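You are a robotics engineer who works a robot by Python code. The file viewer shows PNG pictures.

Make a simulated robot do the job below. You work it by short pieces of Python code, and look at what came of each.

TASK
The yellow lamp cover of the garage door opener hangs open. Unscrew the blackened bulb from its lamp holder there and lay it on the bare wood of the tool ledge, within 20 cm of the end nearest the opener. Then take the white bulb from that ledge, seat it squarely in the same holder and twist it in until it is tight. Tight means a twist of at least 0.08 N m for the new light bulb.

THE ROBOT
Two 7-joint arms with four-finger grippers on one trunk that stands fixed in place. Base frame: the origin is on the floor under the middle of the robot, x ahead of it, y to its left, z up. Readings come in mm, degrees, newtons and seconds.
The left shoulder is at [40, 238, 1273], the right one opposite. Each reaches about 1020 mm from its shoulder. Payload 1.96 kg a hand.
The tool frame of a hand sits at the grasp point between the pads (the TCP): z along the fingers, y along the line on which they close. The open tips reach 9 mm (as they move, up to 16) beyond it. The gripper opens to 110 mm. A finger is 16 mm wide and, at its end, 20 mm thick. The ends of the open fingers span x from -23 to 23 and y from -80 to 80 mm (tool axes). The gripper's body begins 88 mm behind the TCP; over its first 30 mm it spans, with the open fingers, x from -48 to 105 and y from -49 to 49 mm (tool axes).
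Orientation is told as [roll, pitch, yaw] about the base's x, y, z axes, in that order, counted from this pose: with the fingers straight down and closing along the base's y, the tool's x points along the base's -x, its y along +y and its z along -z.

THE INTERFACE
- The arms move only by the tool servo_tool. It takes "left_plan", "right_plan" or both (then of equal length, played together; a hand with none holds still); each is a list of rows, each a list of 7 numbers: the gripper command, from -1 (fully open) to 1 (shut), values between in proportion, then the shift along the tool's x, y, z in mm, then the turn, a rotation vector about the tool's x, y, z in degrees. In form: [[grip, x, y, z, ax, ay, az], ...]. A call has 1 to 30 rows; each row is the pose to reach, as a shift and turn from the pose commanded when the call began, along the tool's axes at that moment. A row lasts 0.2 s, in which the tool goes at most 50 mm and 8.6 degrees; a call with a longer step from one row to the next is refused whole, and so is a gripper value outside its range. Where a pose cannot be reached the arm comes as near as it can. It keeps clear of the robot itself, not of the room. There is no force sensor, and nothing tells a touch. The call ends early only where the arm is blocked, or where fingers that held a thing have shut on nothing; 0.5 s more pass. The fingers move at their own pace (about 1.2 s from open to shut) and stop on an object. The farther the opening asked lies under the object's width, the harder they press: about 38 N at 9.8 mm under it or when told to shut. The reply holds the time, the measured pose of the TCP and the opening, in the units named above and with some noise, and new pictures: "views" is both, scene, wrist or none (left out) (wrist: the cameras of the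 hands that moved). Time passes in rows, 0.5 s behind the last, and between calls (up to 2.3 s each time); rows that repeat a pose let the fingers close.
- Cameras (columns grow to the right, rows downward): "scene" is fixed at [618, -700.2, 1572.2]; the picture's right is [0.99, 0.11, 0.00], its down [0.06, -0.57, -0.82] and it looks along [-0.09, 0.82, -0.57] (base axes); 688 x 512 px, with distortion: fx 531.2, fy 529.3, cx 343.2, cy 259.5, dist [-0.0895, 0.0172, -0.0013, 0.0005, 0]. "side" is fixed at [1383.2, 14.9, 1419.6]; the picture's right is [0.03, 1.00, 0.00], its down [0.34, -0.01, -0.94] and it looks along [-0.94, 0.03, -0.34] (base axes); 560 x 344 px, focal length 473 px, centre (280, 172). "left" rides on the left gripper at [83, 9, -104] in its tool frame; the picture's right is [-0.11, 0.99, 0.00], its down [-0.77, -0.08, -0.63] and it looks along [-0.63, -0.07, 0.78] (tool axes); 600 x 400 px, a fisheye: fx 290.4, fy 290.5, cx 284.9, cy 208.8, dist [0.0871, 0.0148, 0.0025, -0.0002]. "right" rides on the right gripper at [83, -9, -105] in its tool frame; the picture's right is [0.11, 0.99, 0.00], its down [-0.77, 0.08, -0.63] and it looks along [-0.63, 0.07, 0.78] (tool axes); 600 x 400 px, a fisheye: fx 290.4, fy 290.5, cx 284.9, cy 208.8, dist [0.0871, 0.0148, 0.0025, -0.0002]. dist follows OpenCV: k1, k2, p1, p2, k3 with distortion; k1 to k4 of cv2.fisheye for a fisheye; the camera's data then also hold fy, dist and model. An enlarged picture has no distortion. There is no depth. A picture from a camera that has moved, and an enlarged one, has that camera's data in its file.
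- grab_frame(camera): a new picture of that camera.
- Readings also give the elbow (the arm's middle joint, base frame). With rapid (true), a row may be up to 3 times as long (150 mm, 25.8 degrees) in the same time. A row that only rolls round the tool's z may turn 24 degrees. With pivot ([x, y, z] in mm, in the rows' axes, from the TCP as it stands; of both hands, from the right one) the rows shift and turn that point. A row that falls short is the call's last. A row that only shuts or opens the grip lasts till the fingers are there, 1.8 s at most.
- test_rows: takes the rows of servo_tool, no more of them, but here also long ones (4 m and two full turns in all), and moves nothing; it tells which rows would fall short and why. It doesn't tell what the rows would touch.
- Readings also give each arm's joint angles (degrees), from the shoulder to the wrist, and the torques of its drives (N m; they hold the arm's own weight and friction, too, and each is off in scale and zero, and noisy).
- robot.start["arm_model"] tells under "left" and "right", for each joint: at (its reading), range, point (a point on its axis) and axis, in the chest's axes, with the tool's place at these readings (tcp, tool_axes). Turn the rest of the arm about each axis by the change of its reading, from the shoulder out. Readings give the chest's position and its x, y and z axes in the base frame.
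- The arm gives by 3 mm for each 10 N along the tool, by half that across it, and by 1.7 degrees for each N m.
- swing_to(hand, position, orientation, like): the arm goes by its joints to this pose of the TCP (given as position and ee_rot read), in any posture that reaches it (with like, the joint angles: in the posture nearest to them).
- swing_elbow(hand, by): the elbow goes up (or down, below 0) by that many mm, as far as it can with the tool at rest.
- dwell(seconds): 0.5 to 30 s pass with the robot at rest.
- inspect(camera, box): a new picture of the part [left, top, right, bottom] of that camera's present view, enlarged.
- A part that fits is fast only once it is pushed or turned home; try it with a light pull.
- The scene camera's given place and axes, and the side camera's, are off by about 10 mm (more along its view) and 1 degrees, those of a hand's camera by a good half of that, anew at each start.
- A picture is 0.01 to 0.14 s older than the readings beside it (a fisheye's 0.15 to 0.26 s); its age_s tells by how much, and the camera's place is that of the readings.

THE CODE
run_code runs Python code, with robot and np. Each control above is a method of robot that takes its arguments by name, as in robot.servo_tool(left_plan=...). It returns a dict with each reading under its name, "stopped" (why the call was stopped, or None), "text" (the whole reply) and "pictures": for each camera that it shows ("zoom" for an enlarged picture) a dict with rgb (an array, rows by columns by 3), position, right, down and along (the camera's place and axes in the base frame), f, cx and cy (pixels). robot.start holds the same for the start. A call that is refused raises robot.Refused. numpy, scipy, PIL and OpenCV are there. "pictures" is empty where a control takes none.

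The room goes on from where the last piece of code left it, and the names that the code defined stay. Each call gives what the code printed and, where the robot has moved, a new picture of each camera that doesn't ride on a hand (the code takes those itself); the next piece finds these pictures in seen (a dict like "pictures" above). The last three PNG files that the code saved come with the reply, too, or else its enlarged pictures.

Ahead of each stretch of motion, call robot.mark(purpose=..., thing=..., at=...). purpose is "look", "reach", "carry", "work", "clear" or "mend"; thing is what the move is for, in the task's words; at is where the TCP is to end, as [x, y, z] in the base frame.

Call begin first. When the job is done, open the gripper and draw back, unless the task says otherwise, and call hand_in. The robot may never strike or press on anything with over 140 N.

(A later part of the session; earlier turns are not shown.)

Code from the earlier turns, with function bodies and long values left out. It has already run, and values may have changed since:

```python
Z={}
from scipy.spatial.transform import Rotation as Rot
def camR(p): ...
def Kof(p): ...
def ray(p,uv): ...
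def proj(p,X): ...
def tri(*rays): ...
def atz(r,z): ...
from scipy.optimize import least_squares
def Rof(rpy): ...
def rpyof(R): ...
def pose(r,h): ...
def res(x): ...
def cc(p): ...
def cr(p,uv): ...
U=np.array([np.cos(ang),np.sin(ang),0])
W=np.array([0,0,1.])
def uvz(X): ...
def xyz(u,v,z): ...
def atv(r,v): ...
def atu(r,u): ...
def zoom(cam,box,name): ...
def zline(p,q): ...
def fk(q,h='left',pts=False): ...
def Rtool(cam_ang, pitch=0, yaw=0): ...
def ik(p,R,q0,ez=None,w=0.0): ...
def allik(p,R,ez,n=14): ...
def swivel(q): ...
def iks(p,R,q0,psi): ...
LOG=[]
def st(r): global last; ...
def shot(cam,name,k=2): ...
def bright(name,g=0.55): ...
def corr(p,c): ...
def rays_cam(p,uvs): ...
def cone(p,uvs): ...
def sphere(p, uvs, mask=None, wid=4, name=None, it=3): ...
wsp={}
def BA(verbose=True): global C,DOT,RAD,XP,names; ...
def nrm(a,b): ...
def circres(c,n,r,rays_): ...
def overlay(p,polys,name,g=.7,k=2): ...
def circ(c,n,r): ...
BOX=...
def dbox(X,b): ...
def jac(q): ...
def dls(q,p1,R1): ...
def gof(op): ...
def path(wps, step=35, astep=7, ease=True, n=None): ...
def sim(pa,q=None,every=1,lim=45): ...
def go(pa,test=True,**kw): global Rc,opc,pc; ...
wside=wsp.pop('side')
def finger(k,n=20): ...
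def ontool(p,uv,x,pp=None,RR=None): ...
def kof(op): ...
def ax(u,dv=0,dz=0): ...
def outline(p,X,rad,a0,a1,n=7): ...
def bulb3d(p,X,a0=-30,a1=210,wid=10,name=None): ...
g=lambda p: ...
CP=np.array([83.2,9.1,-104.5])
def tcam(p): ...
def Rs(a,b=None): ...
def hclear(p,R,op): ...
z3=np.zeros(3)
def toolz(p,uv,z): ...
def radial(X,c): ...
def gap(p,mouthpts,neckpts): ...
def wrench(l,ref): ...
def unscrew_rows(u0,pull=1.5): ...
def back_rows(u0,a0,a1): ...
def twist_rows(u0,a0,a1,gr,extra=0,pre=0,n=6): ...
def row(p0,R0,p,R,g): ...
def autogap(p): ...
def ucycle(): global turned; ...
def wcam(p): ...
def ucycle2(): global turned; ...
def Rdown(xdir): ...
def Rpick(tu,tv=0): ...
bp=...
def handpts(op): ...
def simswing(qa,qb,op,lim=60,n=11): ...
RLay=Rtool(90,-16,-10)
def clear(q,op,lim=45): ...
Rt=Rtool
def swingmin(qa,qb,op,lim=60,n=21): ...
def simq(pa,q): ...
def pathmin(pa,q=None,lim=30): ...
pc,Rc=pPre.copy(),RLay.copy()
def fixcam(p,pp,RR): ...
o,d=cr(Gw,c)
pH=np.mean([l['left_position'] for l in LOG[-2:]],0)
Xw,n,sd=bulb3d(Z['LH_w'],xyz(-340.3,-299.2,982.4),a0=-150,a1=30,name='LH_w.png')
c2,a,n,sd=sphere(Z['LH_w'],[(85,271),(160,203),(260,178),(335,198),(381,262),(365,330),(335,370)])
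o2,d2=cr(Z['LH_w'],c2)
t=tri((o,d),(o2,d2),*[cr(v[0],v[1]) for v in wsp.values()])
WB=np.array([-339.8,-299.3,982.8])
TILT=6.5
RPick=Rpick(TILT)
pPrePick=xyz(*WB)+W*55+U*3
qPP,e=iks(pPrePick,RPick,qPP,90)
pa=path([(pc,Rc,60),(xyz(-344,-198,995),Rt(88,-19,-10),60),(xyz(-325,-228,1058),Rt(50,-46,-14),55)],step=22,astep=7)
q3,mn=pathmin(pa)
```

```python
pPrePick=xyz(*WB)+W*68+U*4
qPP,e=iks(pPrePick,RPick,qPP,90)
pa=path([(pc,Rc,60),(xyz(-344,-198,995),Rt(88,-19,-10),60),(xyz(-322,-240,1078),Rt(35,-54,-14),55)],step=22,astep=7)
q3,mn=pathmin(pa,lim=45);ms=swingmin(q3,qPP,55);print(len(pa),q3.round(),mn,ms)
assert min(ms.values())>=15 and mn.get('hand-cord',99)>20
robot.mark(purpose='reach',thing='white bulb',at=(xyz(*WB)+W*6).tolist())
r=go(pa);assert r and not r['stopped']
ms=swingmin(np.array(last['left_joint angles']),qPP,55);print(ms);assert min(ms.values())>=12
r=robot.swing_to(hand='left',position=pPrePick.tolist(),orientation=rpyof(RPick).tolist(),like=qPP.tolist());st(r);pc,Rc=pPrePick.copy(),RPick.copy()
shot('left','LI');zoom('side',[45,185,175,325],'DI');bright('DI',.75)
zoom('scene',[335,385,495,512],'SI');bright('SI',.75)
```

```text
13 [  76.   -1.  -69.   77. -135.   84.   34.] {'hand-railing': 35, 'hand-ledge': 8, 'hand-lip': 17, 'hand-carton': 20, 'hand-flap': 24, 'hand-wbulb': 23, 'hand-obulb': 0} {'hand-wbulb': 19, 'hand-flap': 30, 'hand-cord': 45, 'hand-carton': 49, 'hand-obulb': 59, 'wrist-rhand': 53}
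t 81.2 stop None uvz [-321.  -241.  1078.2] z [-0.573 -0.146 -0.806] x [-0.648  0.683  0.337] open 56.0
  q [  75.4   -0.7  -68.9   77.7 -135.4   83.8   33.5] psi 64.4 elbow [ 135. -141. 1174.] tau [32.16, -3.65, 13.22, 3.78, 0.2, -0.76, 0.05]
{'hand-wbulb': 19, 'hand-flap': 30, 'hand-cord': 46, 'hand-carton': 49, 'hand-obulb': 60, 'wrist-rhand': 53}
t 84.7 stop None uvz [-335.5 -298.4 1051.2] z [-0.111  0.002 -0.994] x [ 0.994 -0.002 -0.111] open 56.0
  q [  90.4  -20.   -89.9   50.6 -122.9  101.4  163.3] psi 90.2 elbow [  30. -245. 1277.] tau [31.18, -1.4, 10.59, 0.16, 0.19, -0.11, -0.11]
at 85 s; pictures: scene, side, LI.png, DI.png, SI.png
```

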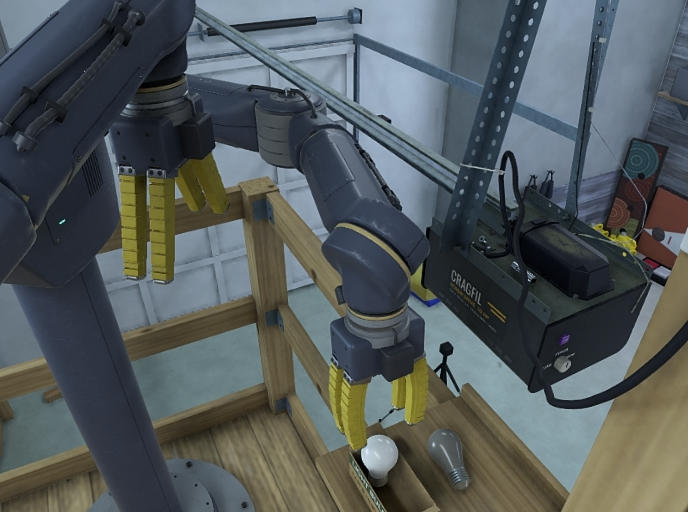

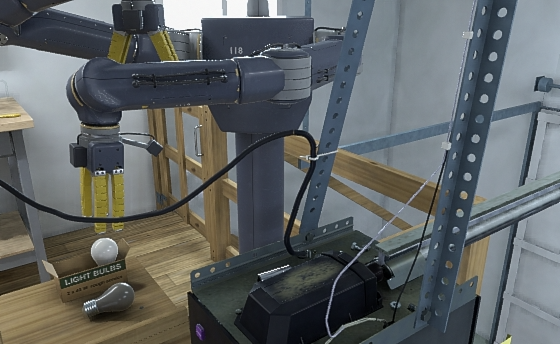

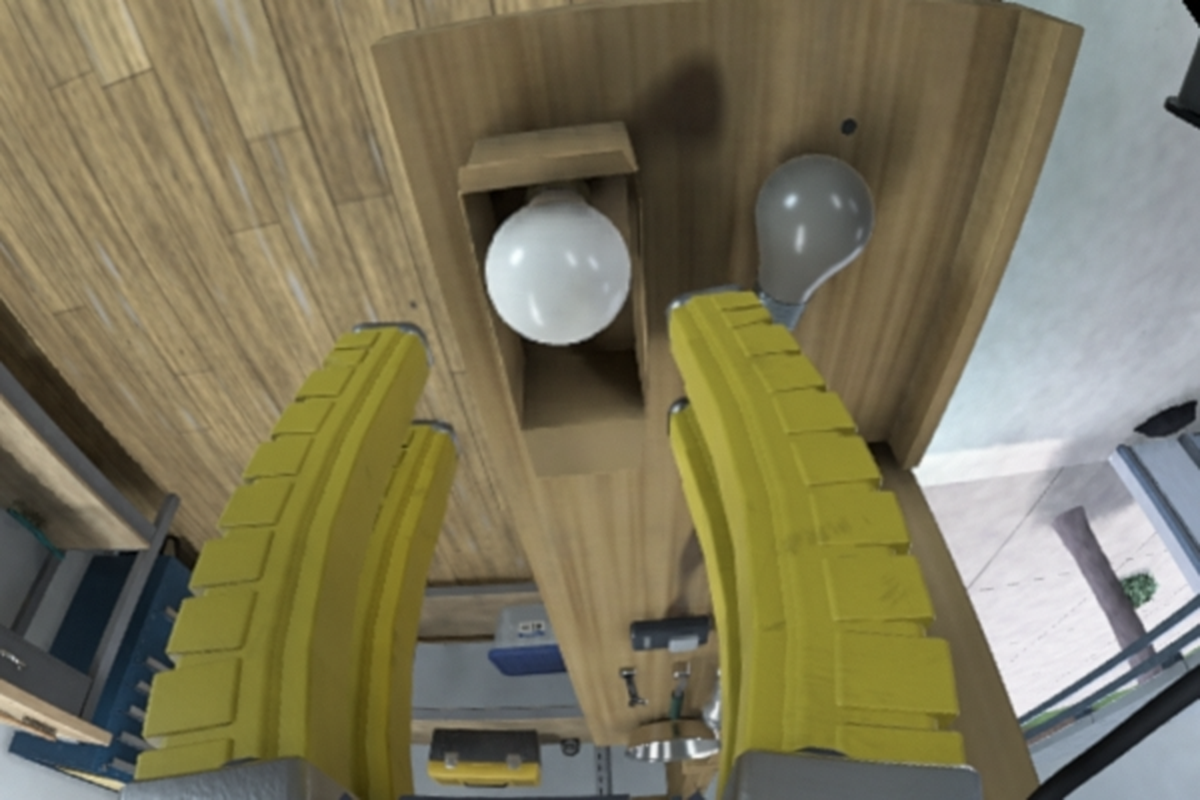

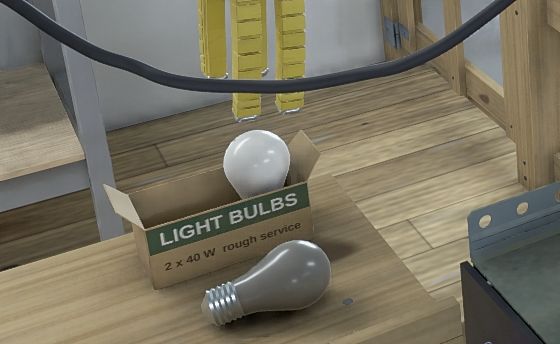

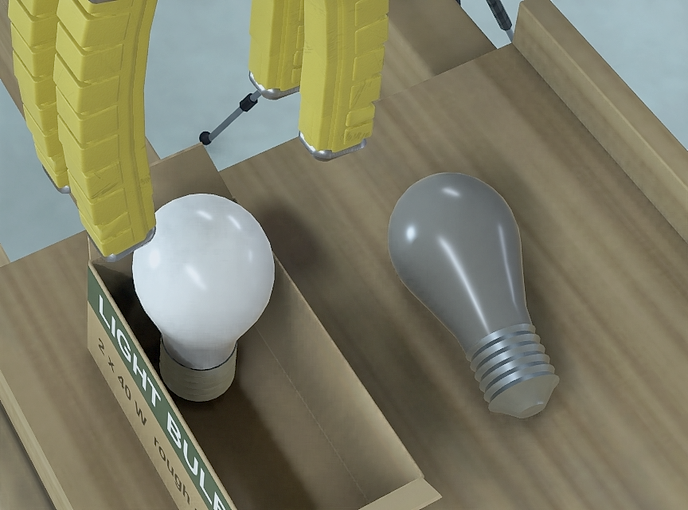

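```python
pI=(np.array(last['left_position'])+pc+Z['LI']['position']-Rc@CP)/3
fixcam(zoom('left',[215,50,345,190],'LI_w'),pI,Rc)
Xw,n,sd=bulb3d(Z['LI_w'],xyz(*WB),name='LI_w.png');print(uvz(Xw),n,sd)
o3=cc(Z['LI_w'])['position'];d3=(Xw-o3)/np.linalg.norm(Xw-o3)
t=tri((o,d),(o2,d2),(o3,d3),*[cr(v[0],v[1]) for v in wsp.values()],cr(wside[0],wside[1]));print(uvz(t[0]),t[1],uvz(atz((o3,d3),WB[2])))
pPick=xyz(*WB)-RPick[:,2]*6.5
pa=path([(pc,Rc,55),(pPick,RPick,55)],step=16)
print(robot.test_rows(left_plan=[row(pc,Rc,p,R,gof(op)) for p,R,op in pa])['text'])
```

```text
[-338.115 -296.923  983.401] 52 0.27111253475616903
[-339.58  -298.723  982.523] [1.4, 1.6, 1.9, 1.2, 0.7, 0.7] [-338.48  -296.964  982.8  ]
every row is in reach
at 85 s; pictures: scene, side, LI_w.png
```

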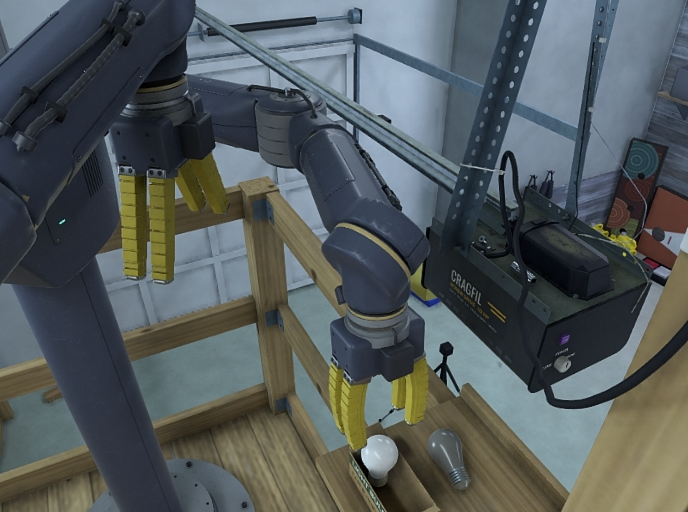

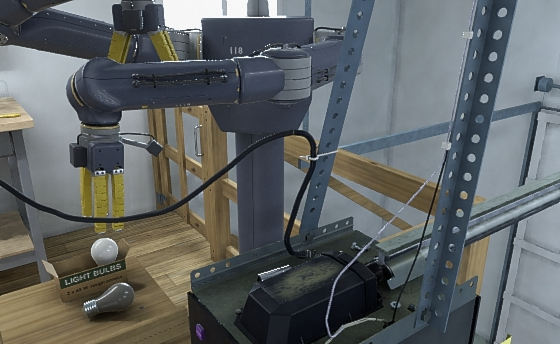

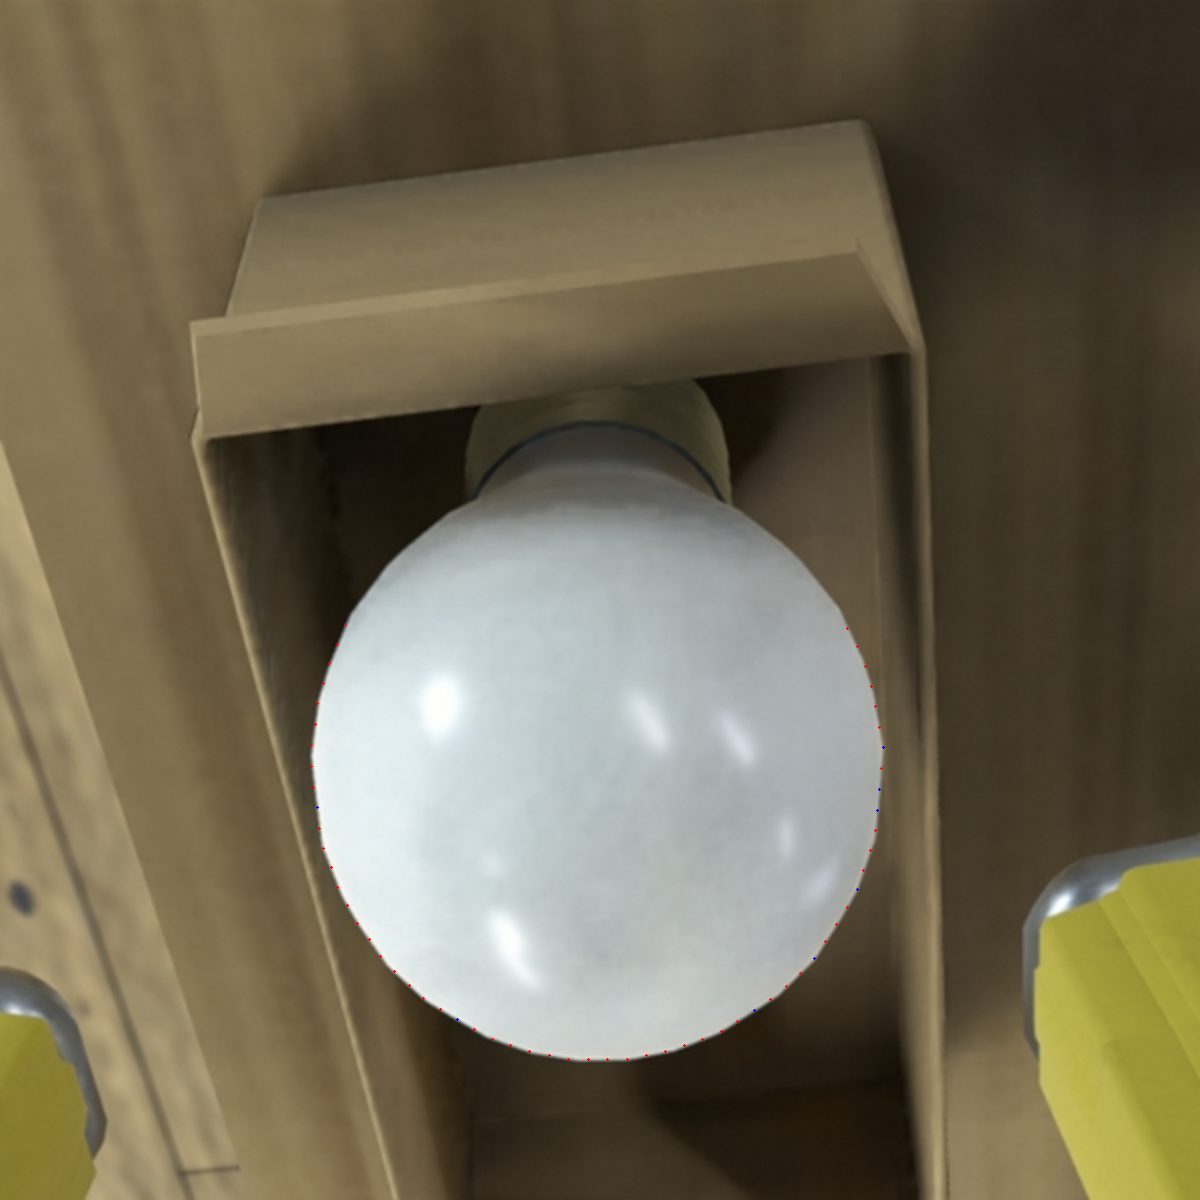

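```python
WB=np.array([-339.4,-298.2,982.8]);pc=pI.copy()
pPick=xyz(*WB)-RPick[:,2]*7.5
pa=path([(pc,Rc,55),(pPick,RPick,55)],step=15);pa+=pa[-1:]
r=go(pa)
zoom('left',[190,95,380,285],'LJ_b');print(bulb3d(tcam(Z['LJ_b']),np.array([0,0,7.])));bright('LJ_b',.8)
zoom('side',[70,215,145,290],'DJ');bright('DJ',.75)
zoom('scene',[340,410,425,500],'SJ');bright('SJ',.75)
```

```text
t 86.4 stop None uvz [-337.8 -299.3  990.3] z [-0.111  0.002 -0.994] x [ 0.994  0.002 -0.111] open 56.0
  q [  85.   -20.7  -91.8   48.9 -124.6   96.9  164.4] psi 88.3 elbow [  27. -252. 1238.] tau [30.19, -2.37, 10.48, 0.51, 0.05, -0.27, 0.1]
(array([0.263, 0.468, 7.432]), np.int64(49), np.float64(0.33942217758022025))
at 86 s; pictures: scene, side, LJ_b.png, DJ.png, SJ.png
```

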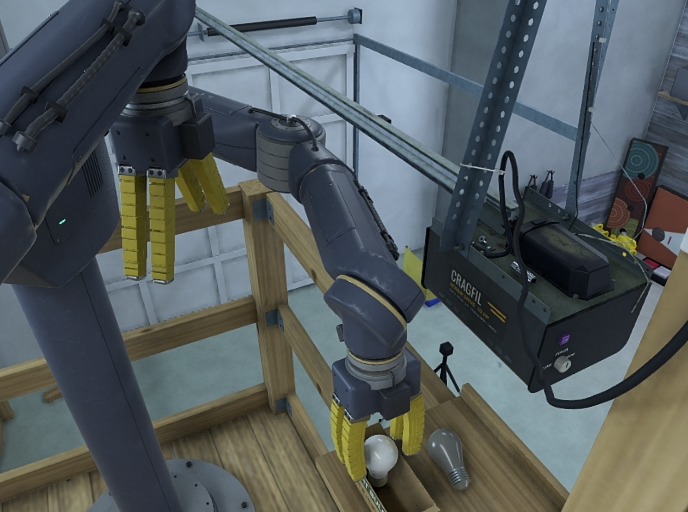

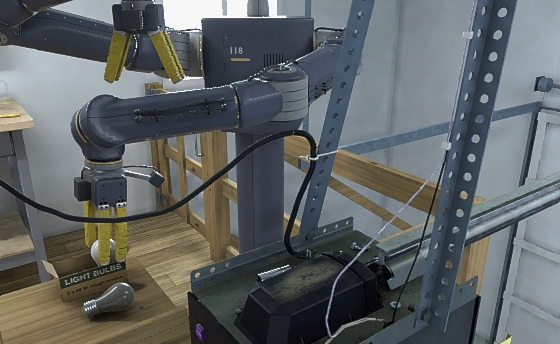

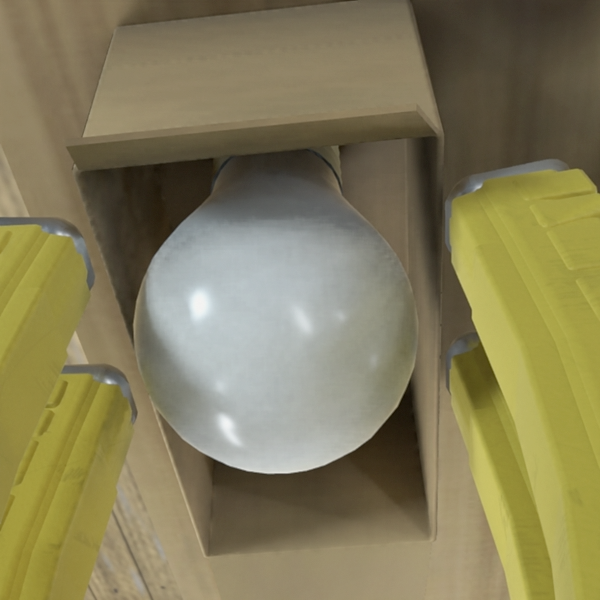

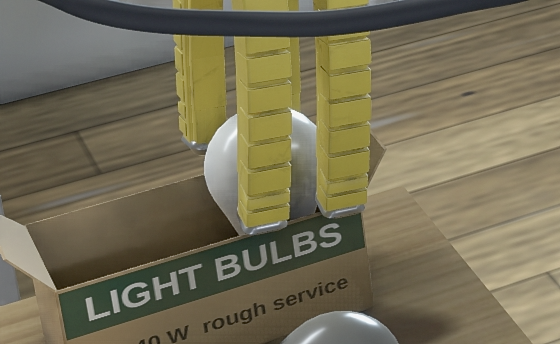

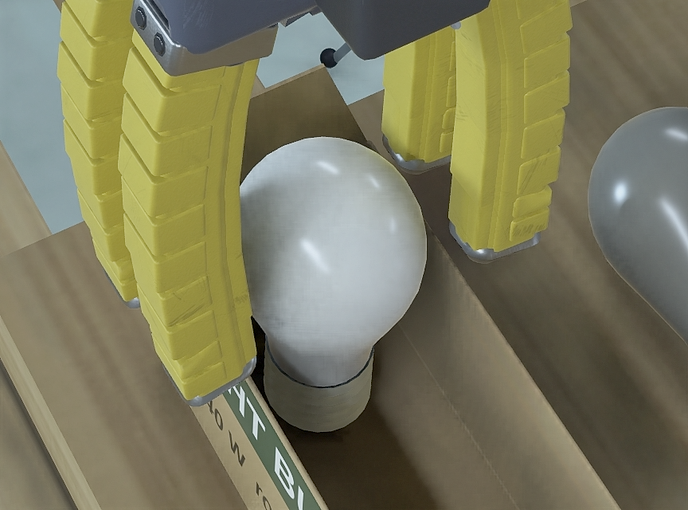

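```python
GW=35.5
r=go([(pc,Rc,GW)]*2,test=False)
pK,RK=pose(last,'left')
zoom('left',[190,95,380,285],'LK_b');print(bulb3d(tcam(Z['LK_b']),np.array([0,0,7.])));bright('LK_b',.8)
zoom('scene',[340,410,425,500],'SK');bright('SK',.75)
```

```text
t 87.4 stop None uvz [-337.8 -299.2  990.8] z [-0.111  0.003 -0.994] x [ 0.994  0.002 -0.111] open 40.1
  q [  85.1  -20.6  -91.8   49.  -124.7   96.9  164.5] psi 88.4 elbow [  31. -247. 1238.] tau [29.58, -2.35, 10.31, 0.3, 0.19, -0.15, -0.07]
(array([-0.221,  0.681,  7.497]), np.int64(47), np.float64(0.33256035025582525))
at 87 s; pictures: scene, side, LK_b.png, SK.png
```

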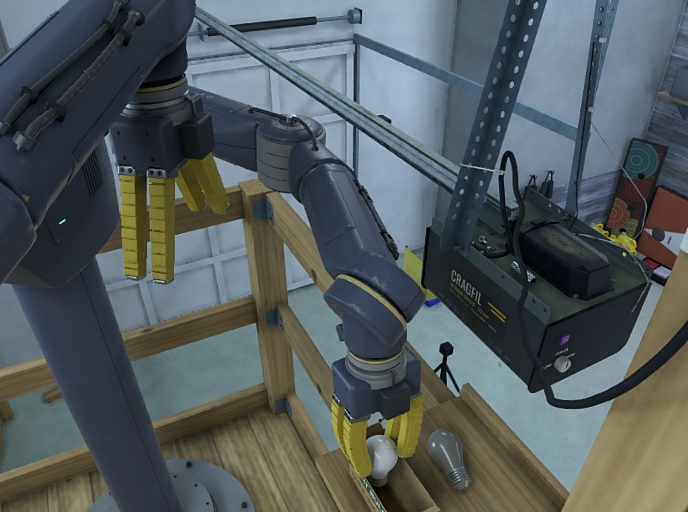

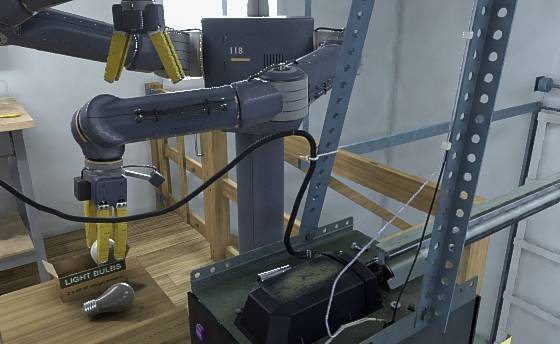

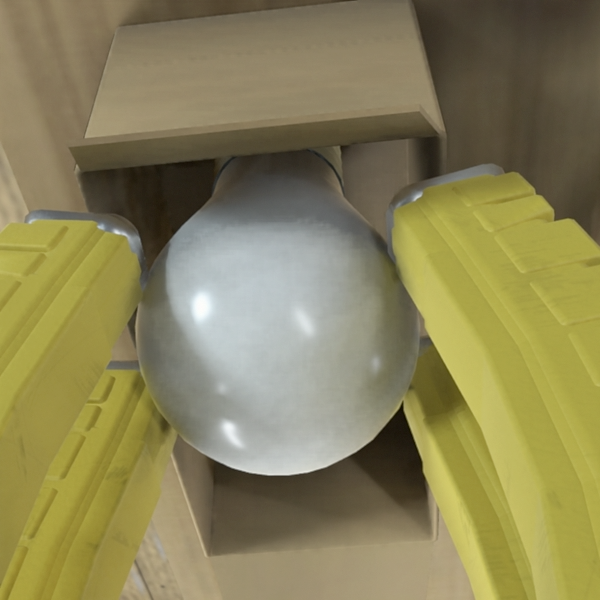

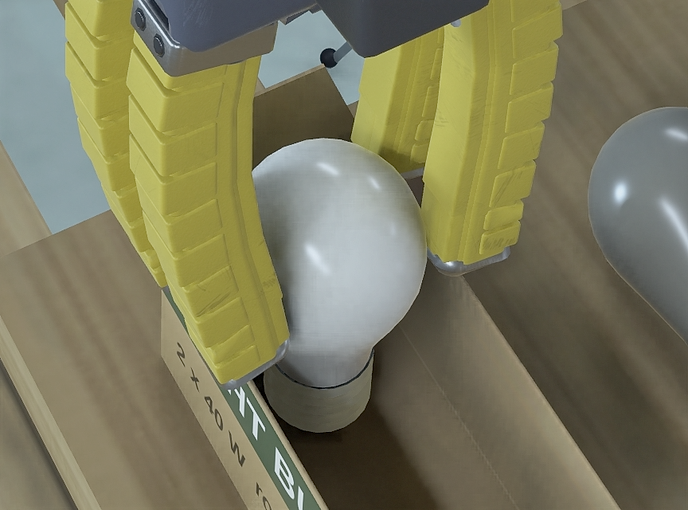

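```python
robot.mark(purpose='carry',thing='white bulb',at=ax(81).tolist())
p0=pc.copy()
pa=[(p0+W*h,Rc,GW) for h in(3,9,18,30,46,64,80,90,94,94)]
r=go(pa)
pM,RM=pose(last,'left')
zoom('left',[190,95,380,285],'LM_b');print(bulb3d(tcam(Z['LM_b']),np.array([0,0,7.])))
zoom('left',[238,105,312,170],'LM_n');bright('LM_n',.75)
zoom('side',[65,185,145,275],'DM');bright('DM',.75)
zoom('scene',[330,385,435,500],'SM');bright('SM',.75)
```

```text
t 89.5 stop None uvz [-337.6 -298.3 1082.8] z [-0.11   0.003 -0.994] x [ 0.994  0.002 -0.11 ] open 39.7
  q [  93.6  -20.8  -89.4   48.9 -121.   103.3  161.4] psi 91.8 elbow [  28. -251. 1295.] tau [30.22, -0.28, 10.58, -0.42, 0.29, -0.24, -0.05]
(array([-1.602,  0.449,  8.985]), np.int64(52), np.float64(0.7487194457447158))
at 90 s; pictures: scene, side, LM_n.png, DM.png, SM.png
```

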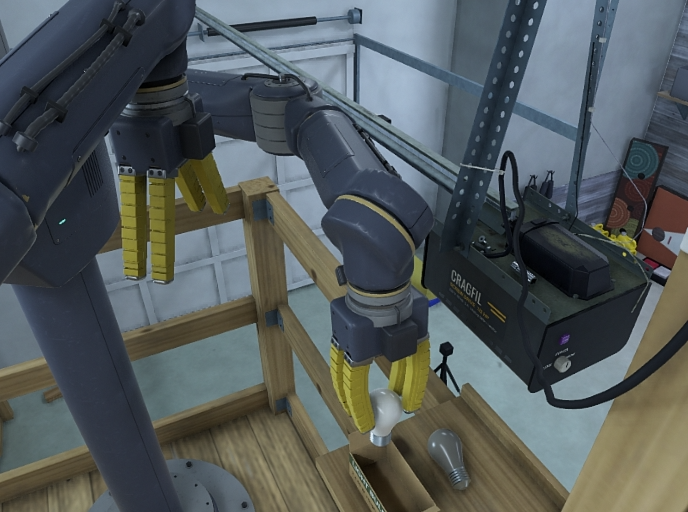

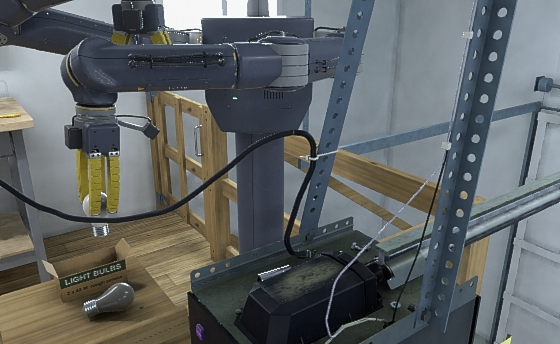

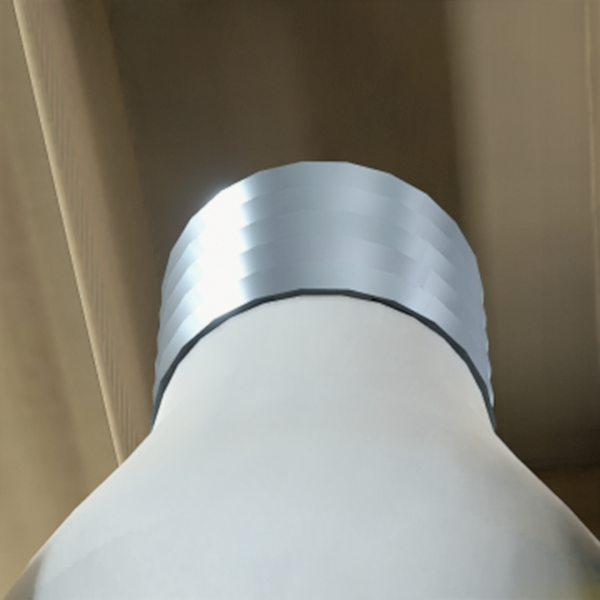

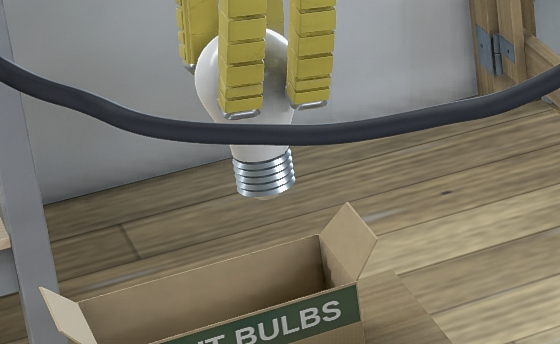

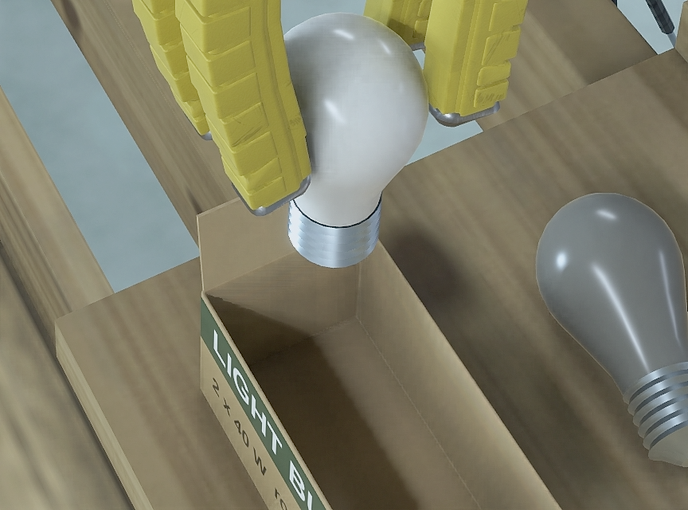

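```python
refneck=[(153,436),(170,396),(203,362),(245,337),(300,322),(355,322),(410,340),(455,370),(486,408)]
refend=[(163,332),(178,292),(208,257),(252,228),(302,213),(354,213),(402,230),(445,260),(476,300),(490,343)]
def fitbulb(pb,pn,neckp,endp,X0,known=None):
    pb,pn=tcam(pb),tcam(pn);Xs,n,sd=bulb3d(pb,X0);o_=cc(pb)['position'];ds=(Xs-o_)/np.linalg.norm(Xs-o_)
    a=[cr(pn,q) for q in neckp];b=[cr(pn,q) for q in endp]
    def axis(x): v=np.array([np.tan(np.radians(x[0])),np.tan(np.radians(x[1])),1]);return v/np.linalg.norm(v)
    if known is None:
        f=least_squares(lambda x:circres(Xs+x[0]*axis([0,x[4]]),axis([0,x[4]]),x[1],a)+circres(Xs+x[2]*axis([0,x[4]]),axis([0,x[4]]),x[3],b),[38,12.9,55,12.9,0]);return Xs,f.x,np.abs(f.fun).max()
    k=known
    f=least_squares(lambda x:np.r_[np.array(circres(Xs+ds*x[2]+k[0]*axis(x),axis(x),k[1],a)+circres(Xs+ds*x[2]+k[2]*axis(x),axis(x),k[3],b))/.08,x[2]/1.5],[6,0,0]);return Xs+ds*f.x[2],f.x,np.abs(f.fun).max()*.08
Xref,KB,e=fitbulb(Z['ref_b'],Z['ref_n'],refneck,refend,z3);print(Xref,KB,e)
wneck=[(154,410),(168,372),(200,335),(245,305),(300,290),(352,291),(405,305),(450,337),(480,378),(494,420)]
wend=[(161,285),(176,243),(206,205),(250,176),(300,162),(350,162),(398,178),(440,207),(470,245),(484,288)]
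print(fitbulb(Z['LM_b'],Z['LM_n'],wneck,wend,np.array([0,0,7.5]),KB))
Xs,n,sd=bulb3d(tcam(Z['LM_b']),np.array([0,0,7.5]),name='fit.png');print(Xs)
c0=(pM+pc)/2+Rc@[-1,0,7.5]
for nm in('DM','SM'): overlay(Z[nm],[(circ(c0-W*38.3,W,12.9),(255,0,0)),(circ(c0-W*55,W,12.9),(255,0,0)),(circ(c0,(c0-Z[nm]['position'])/np.linalg.norm(c0-Z[nm]['position']),23.3),(255,0,0))],nm+'.png')
```

```text
[1.013 0.655 0.188] [37.729 13.133 55.475 13.234 -0.12 ] 0.13680731288014225
(array([-1.699,  0.565,  9.394]), array([7.935, 0.166, 1.346]), np.float64(0.18629214770981523))
[-0.89   0.679  8.324]
at 90 s; pictures: fit.png, DM.png, SM.png
```

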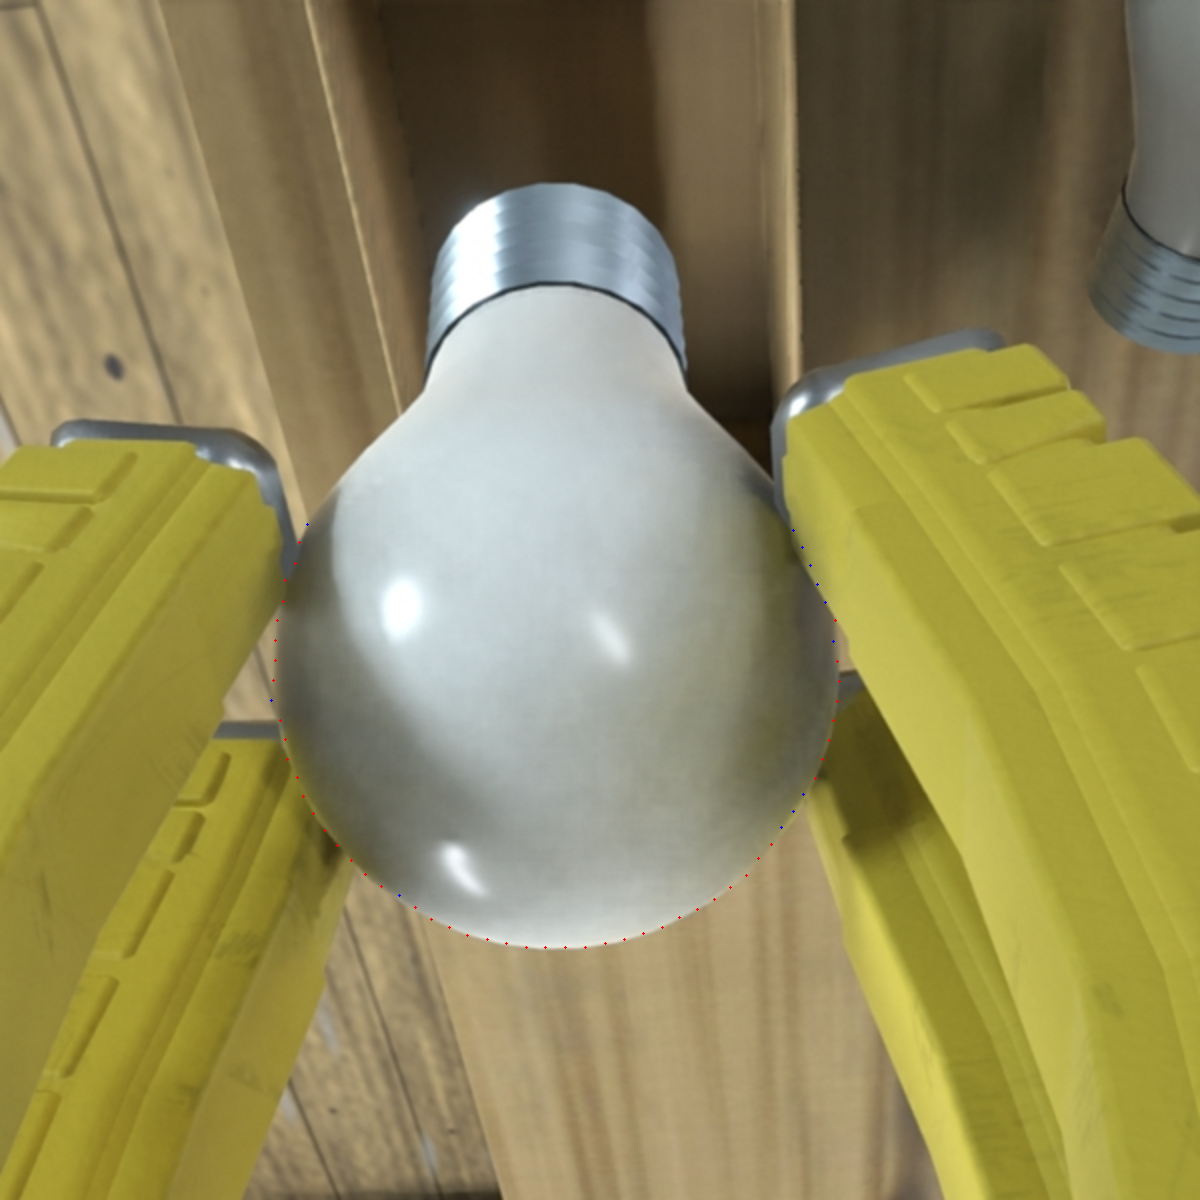

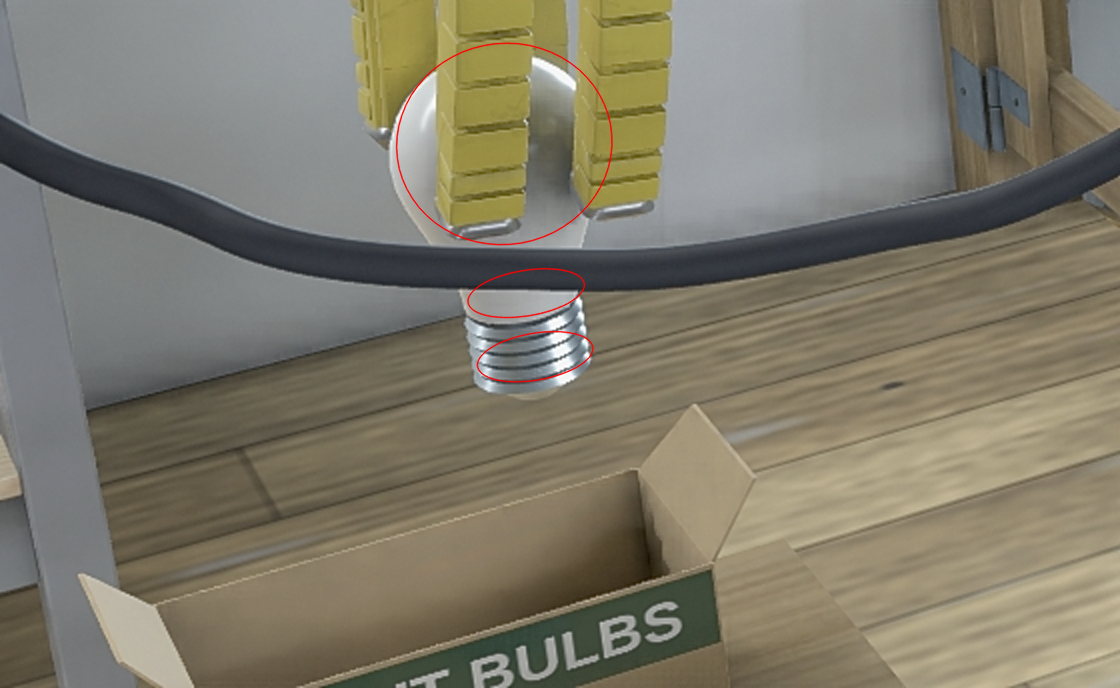

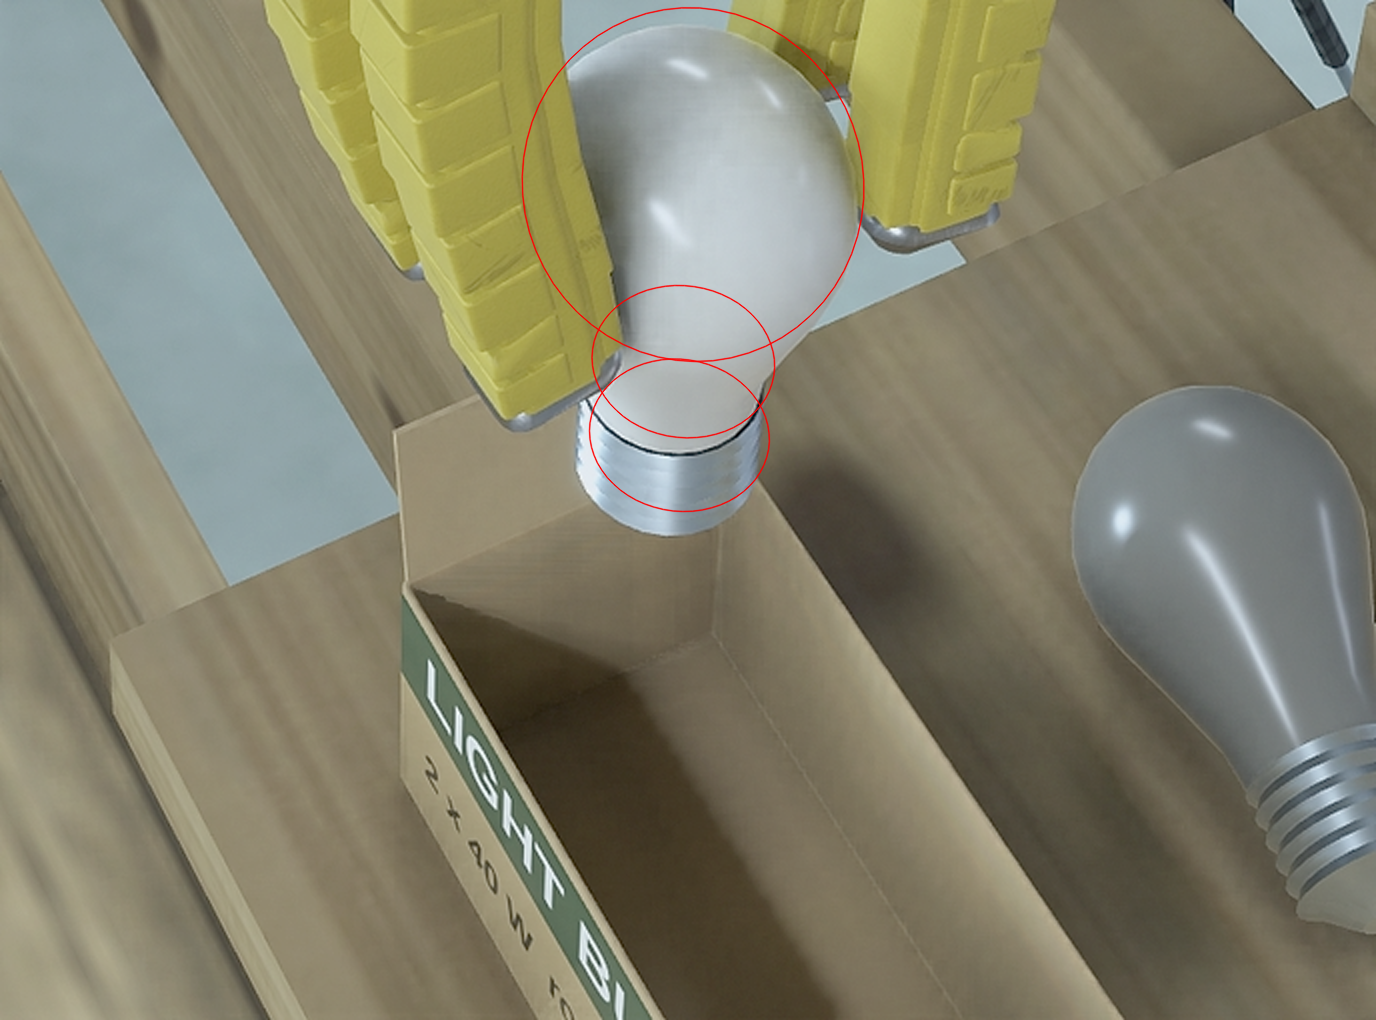

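```python
BC=np.array([-1.5,0,7.7]);BT=7.2
def RB(): return Rot.from_euler('y',BT,degrees=True).as_matrix()
bp0=bp.copy();bp=BC+bp0@RB().T;HELD=True;BOX.pop('wbulb')
def hold(u,a,dv=0,dz=0):
    R=Rtool(a)@RB().T;return ax(u,dv,dz)-R@BC,R
q0=np.array(last['left_joint angles'])
for stg in[(125,0,1035,-125,0,0),(150,-10,1035,-125,0,0)]:
    qS,e=iks(xyz(*stg[:3]),Rt(*stg[3:]),np.array([22,53,-29,104,-51,35,120.]),68);print(qS.round(),swingmin(q0,qS,40))
simswing(q0,qS,40)
wps=[(pc,Rc,GW),(xyz(-150,-260,1085),Rt(-95,-55,-8),GW),(xyz(40,-130,1070),Rt(-108,-18,-10),GW),(xyz(112,-10,1040),Rt(-122,0,-3),GW),(xyz(118,70,998),Rt(-140,4),GW),(xyz(119,140,991),Rt(-158,4,2),GW),(xyz(116,205,992),Rt(-172,4,5),GW)]
pa=path(wps,step=38,astep=7.5);print(len(pa));q3=sim(pa,lim=30)
```

```text
[ 17.  55. -26. 105. -50.  34. 125.] {'wrist-rhand': 54, 'hand-carton': -2, 'hand-flap': -7, 'hand-ledge': 49, 'hand-obulb': 36, 'fore-hanger': -17, 'wrist-cord': 41, 'wrist-hanger': -54, 'fore-opener': -6, 'wrist-opener': -34, 'hand-railing': 19, 'hand-hanger': -11, 'fore-railing': 21, 'hand-opener': -8, 'fore-w1': 47, 'wrist-w1': 26, 'elb-railing': 25, 'upper-railing': 31, 'wrist-rail': 50, 'upper-post': 11, 'hand-w1': 20, 'fore-post': 0, 'wrist-l2': 58, 'elb-post': 5, 'upper-endrail': 31, 'fore-endrail': 38, 'elb-endrail': 29, 'hand-rail': 58}
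[ 11.  55. -19. 107. -51.  36. 125.] {'wrist-rhand': 54, 'hand-carton': -3, 'hand-flap': -7, 'hand-ledge': 47, 'hand-obulb': 38, 'fore-hanger': -17, 'wrist-cord': 45, 'wrist-hanger': -49, 'wrist-opener': -33, 'fore-opener': 2, 'fore-railing': 6, 'hand-railing': 11, 'hand-hanger': -5, 'wrist-w1': 20, 'elb-railing': 12, 'upper-railing': 18, 'hand-opener': 2, 'fore-w1': 41, 'fore-post': -12, 'wrist-l2': 59, 'elb-post': -7, 'upper-post': -3, 'upper-endrail': 15, 'hand-w1': 21, 'fore-endrail': 19, 'wrist-rail': 59, 'elb-endrail': 11}
0.0 [-339. -300. 1084.] [-0.11  0.   -0.99] [ 0.99  0.   -0.11] {'wrist-rhand': 54, 'hand-carton': 42, 'hand-flap': 35}
0.1 [-323. -301. 1050.] [-0.19 -0.28 -0.94] [ 0.98  0.03 -0.2 ] {'hand-carton': 10, 'hand-flap': 5}
0.2 [-304. -292. 1030.] [-0.29 -0.5  -0.81] [ 0.94 -0.01 -0.33] {'hand-ledge': 49, 'hand-carton': -3, 'hand-flap': -4, 'hand-obulb': 54}
0.3 [-277. -268. 1019.] [-0.43 -0.64 -0.64] [ 0.88 -0.12 -0.46] {'fore-hanger': 39, 'wrist-hanger': 44, 'hand-ledge': 48, 'hand-carton': 4, 'hand-flap': -7, 'hand-obulb': 39, 'wrist-cord': 45}
0.4 [-241. -232. 1011.] [-0.57 -0.69 -0.45] [ 0.78 -0.27 -0.56] {'fore-opener': 42, 'fore-hanger': 1, 'wrist-opener': 28, 'wrist-hanger': -17, 'hand-ledge': 50, 'hand-carton': 30, 'hand-flap': 12, 'hand-obulb': 50}
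0.5 [-193. -185. 1004.] [-0.71 -0.65 -0.29] [ 0.65 -0.43 -0.63] {'fore-railing': 59, 'fore-opener': 2, 'fore-hanger': -4, 'wrist-opener': -19, 'wrist-hanger': -49, 'hand-railing': 46, 'hand-hanger': 27}
0.6 [-133. -136.  998.] [-0.82 -0.55 -0.15] [ 0.49 -0.55 -0.67] {'fore-railing': 26, 'fore-opener': 40, 'fore-w1': 48, 'wrist-opener': -6, 'wrist-w1': 35, 'wrist-hanger': 38, 'elb-railing': 31, 'upper-railing': 33, 'hand-railing': 24, 'hand-opener': 20, 'hand-hanger': -5}
0.7 [-62. -90. 996.] [-0.91 -0.41 -0.06] [ 0.33 -0.63 -0.7 ] {'fore-railing': 9, 'fore-post': 15, 'fore-endrail': 55, 'fore-w1': 59, 'wrist-rail': 59, 'wrist-w1': 25, 'wrist-l2': 59, 'elb-railing': 14, 'elb-post': 17, 'elb-endrail': 43, 'upper-railing': 19, 'upper-post': 5, 'upper-endrail': 28, 'hand-railing': 11, 'hand-opener': 3, 'hand-w1': 43, 'hand-hanger': 27}
0.8 [ 13. -52. 999.] [-0.97 -0.26 -0.01] [ 0.18 -0.65 -0.74] {'fore-railing': 9, 'fore-post': -12, 'fore-endrail': 19, 'wrist-rail': 59, 'elb-railing': 14, 'elb-post': -7, 'elb-endrail': 11, 'upper-railing': 22, 'upper-post': 0, 'upper-endrail': 16, 'hand-railing': 20, 'hand-opener': 2, 'hand-w1': 25, 'hand-hanger': 27}
0.9 [  86.  -25. 1012.] [-0.99 -0.12  0.  ] [ 0.07 -0.63 -0.77] {'fore-railing': 27, 'fore-post': 6, 'fore-endrail': 25, 'elb-railing': 30, 'elb-post': 9, 'elb-endrail': 25, 'upper-railing': 48, 'upper-post': 27, 'upper-endrail': 38, 'hand-railing': 39, 'hand-opener': 28, 'hand-w1': 25, 'hand-hanger': 56}
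1.0 [ 150.  -10. 1035.] [-1.  0. -0.] [ 0.   -0.57 -0.82] {'fore-post': 47, 'elb-post': 58, 'hand-railing': 59}
24
0 [-327. -298. 1084.] [  93.  -17.  -88.   56. -122.  102.  166.] psi 90 ez 1295 {'hand-flap': 30}
1 [-300. -295. 1085.] [  92.  -10.  -87.   69. -124.   99.  173.] psi 88 ez 1287 {'hand-flap': 27}
2 [-262. -290. 1085.] [  89.   -2.  -85.   84. -127.   95.  180.] psi 85 ez 1272 {}
3 [-225. -282. 1085.] [  87.    5.  -83.   95. -131.   92.  185.] psi 83 ez 1254 {}
4 [-189. -272. 1085.] [  84.   12.  -81.  105. -134.   88.  189.] psi 81 ez 1234 {}
5 [-155. -262. 1085.] [  81.   18.  -79.  113. -136.   84.  191.] psi 78 ez 1212 {}
6 [-121. -249. 1085.] [  77.   25.  -76.  120. -138.   80.  193.] psi 76 ez 1186 {}
7 [ -87. -232. 1083.] [  72.   32.  -72.  124. -137.   73.  192.] psi 73 ez 1159 {}
8 [ -54. -211. 1081.] [  66.   39.  -68.  127. -134.   65.  191.] psi 72 ez 1135 {}
9 [ -23. -188. 1078.] [  59.   46.  -64.  128. -128.   55.  188.] psi 72 ez 1118 {}
10 [   7. -164. 1075.] [  53.   52.  -60.  127. -119.   45.  183.] psi 73 ez 1109 {}
11 [  33. -138. 1071.] [  48.   57.  -57.  125. -107.   34.  175.] psi 76 ez 1108 {}
12 [  56. -111. 1067.] [ 42.  60. -54. 122. -88.  26. 161.] psi 78 ez 1105 {}
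13 [  80.  -80. 1060.] [ 33.  61. -46. 117. -66.  25. 140.] psi 77 ez 1088 {}
14 [ 100.  -47. 1052.] [ 24.  59. -35. 112. -55.  30. 127.] psi 73 ez 1059 {}
15 [ 111.  -14. 1041.] [ 21.  55. -30. 106. -49.  35. 122.] psi 69 ez 1035 {}
16 [ 115.   18. 1025.] [ 21.  52. -28.  99. -46.  40. 120.] psi 66 ez 1017 {}
17 [ 117.   50. 1005.] [ 22.  49. -28.  91. -44.  45. 120.] psi 64 ez 1007 {'fore-post': 21, 'wrist-rail': 28, 'elb-post': 23}
18 [118.  80. 996.] [ 25.  48. -29.  84. -42.  49. 123.] psi 64 ez 1007 {'fore-post': 20, 'wrist-rail': 23, 'elb-post': 23, 'hand-rail': 20, 'hand-w2': 16, 'hand-l2': 10}
19 [119. 108. 993.] [ 29.  47. -32.  78. -41.  52. 128.] psi 64 ez 1013 {'fore-post': 25, 'wrist-rail': 20, 'elb-post': 29, 'hand-rail': 10, 'hand-w2': 9, 'hand-l2': 9}
20 [119. 137. 991.] [ 33.  46. -34.  71. -41.  55. 133.] psi 64 ez 1021 {'wrist-rail': 21, 'hand-rail': 8, 'hand-w2': 29, 'hand-l2': 29, 'hand-w3': 21, 'hand-l3': 21}
21 [118. 170. 991.] [ 38.  45. -36.  64. -40.  58. 138.] psi 64 ez 1030 {'fore-rail': 29, 'wrist-rail': 21, 'hand-rail': 14, 'hand-w3': 10, 'hand-l3': 10}
22 [117. 194. 992.] [ 41.  43. -38.  58. -40.  61. 141.] psi 63 ez 1037 {'fore-rail': 24, 'wrist-rail': 23, 'hand-rail': 18, 'hand-w3': 11, 'hand-l3': 8, 'hand-w4': 28, 'hand-l4': 25}
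23 [116. 205. 992.] [ 43.  43. -39.  55. -41.  62. 142.] psi 63 ez 1041 {'fore-rail': 21, 'wrist-rail': 26, 'hand-rail': 23, 'hand-w3': 19, 'hand-l3': 10, 'hand-w4': 20, 'hand-l4': 18}
at 90 s; pictures: none, as the robot has not moved
```

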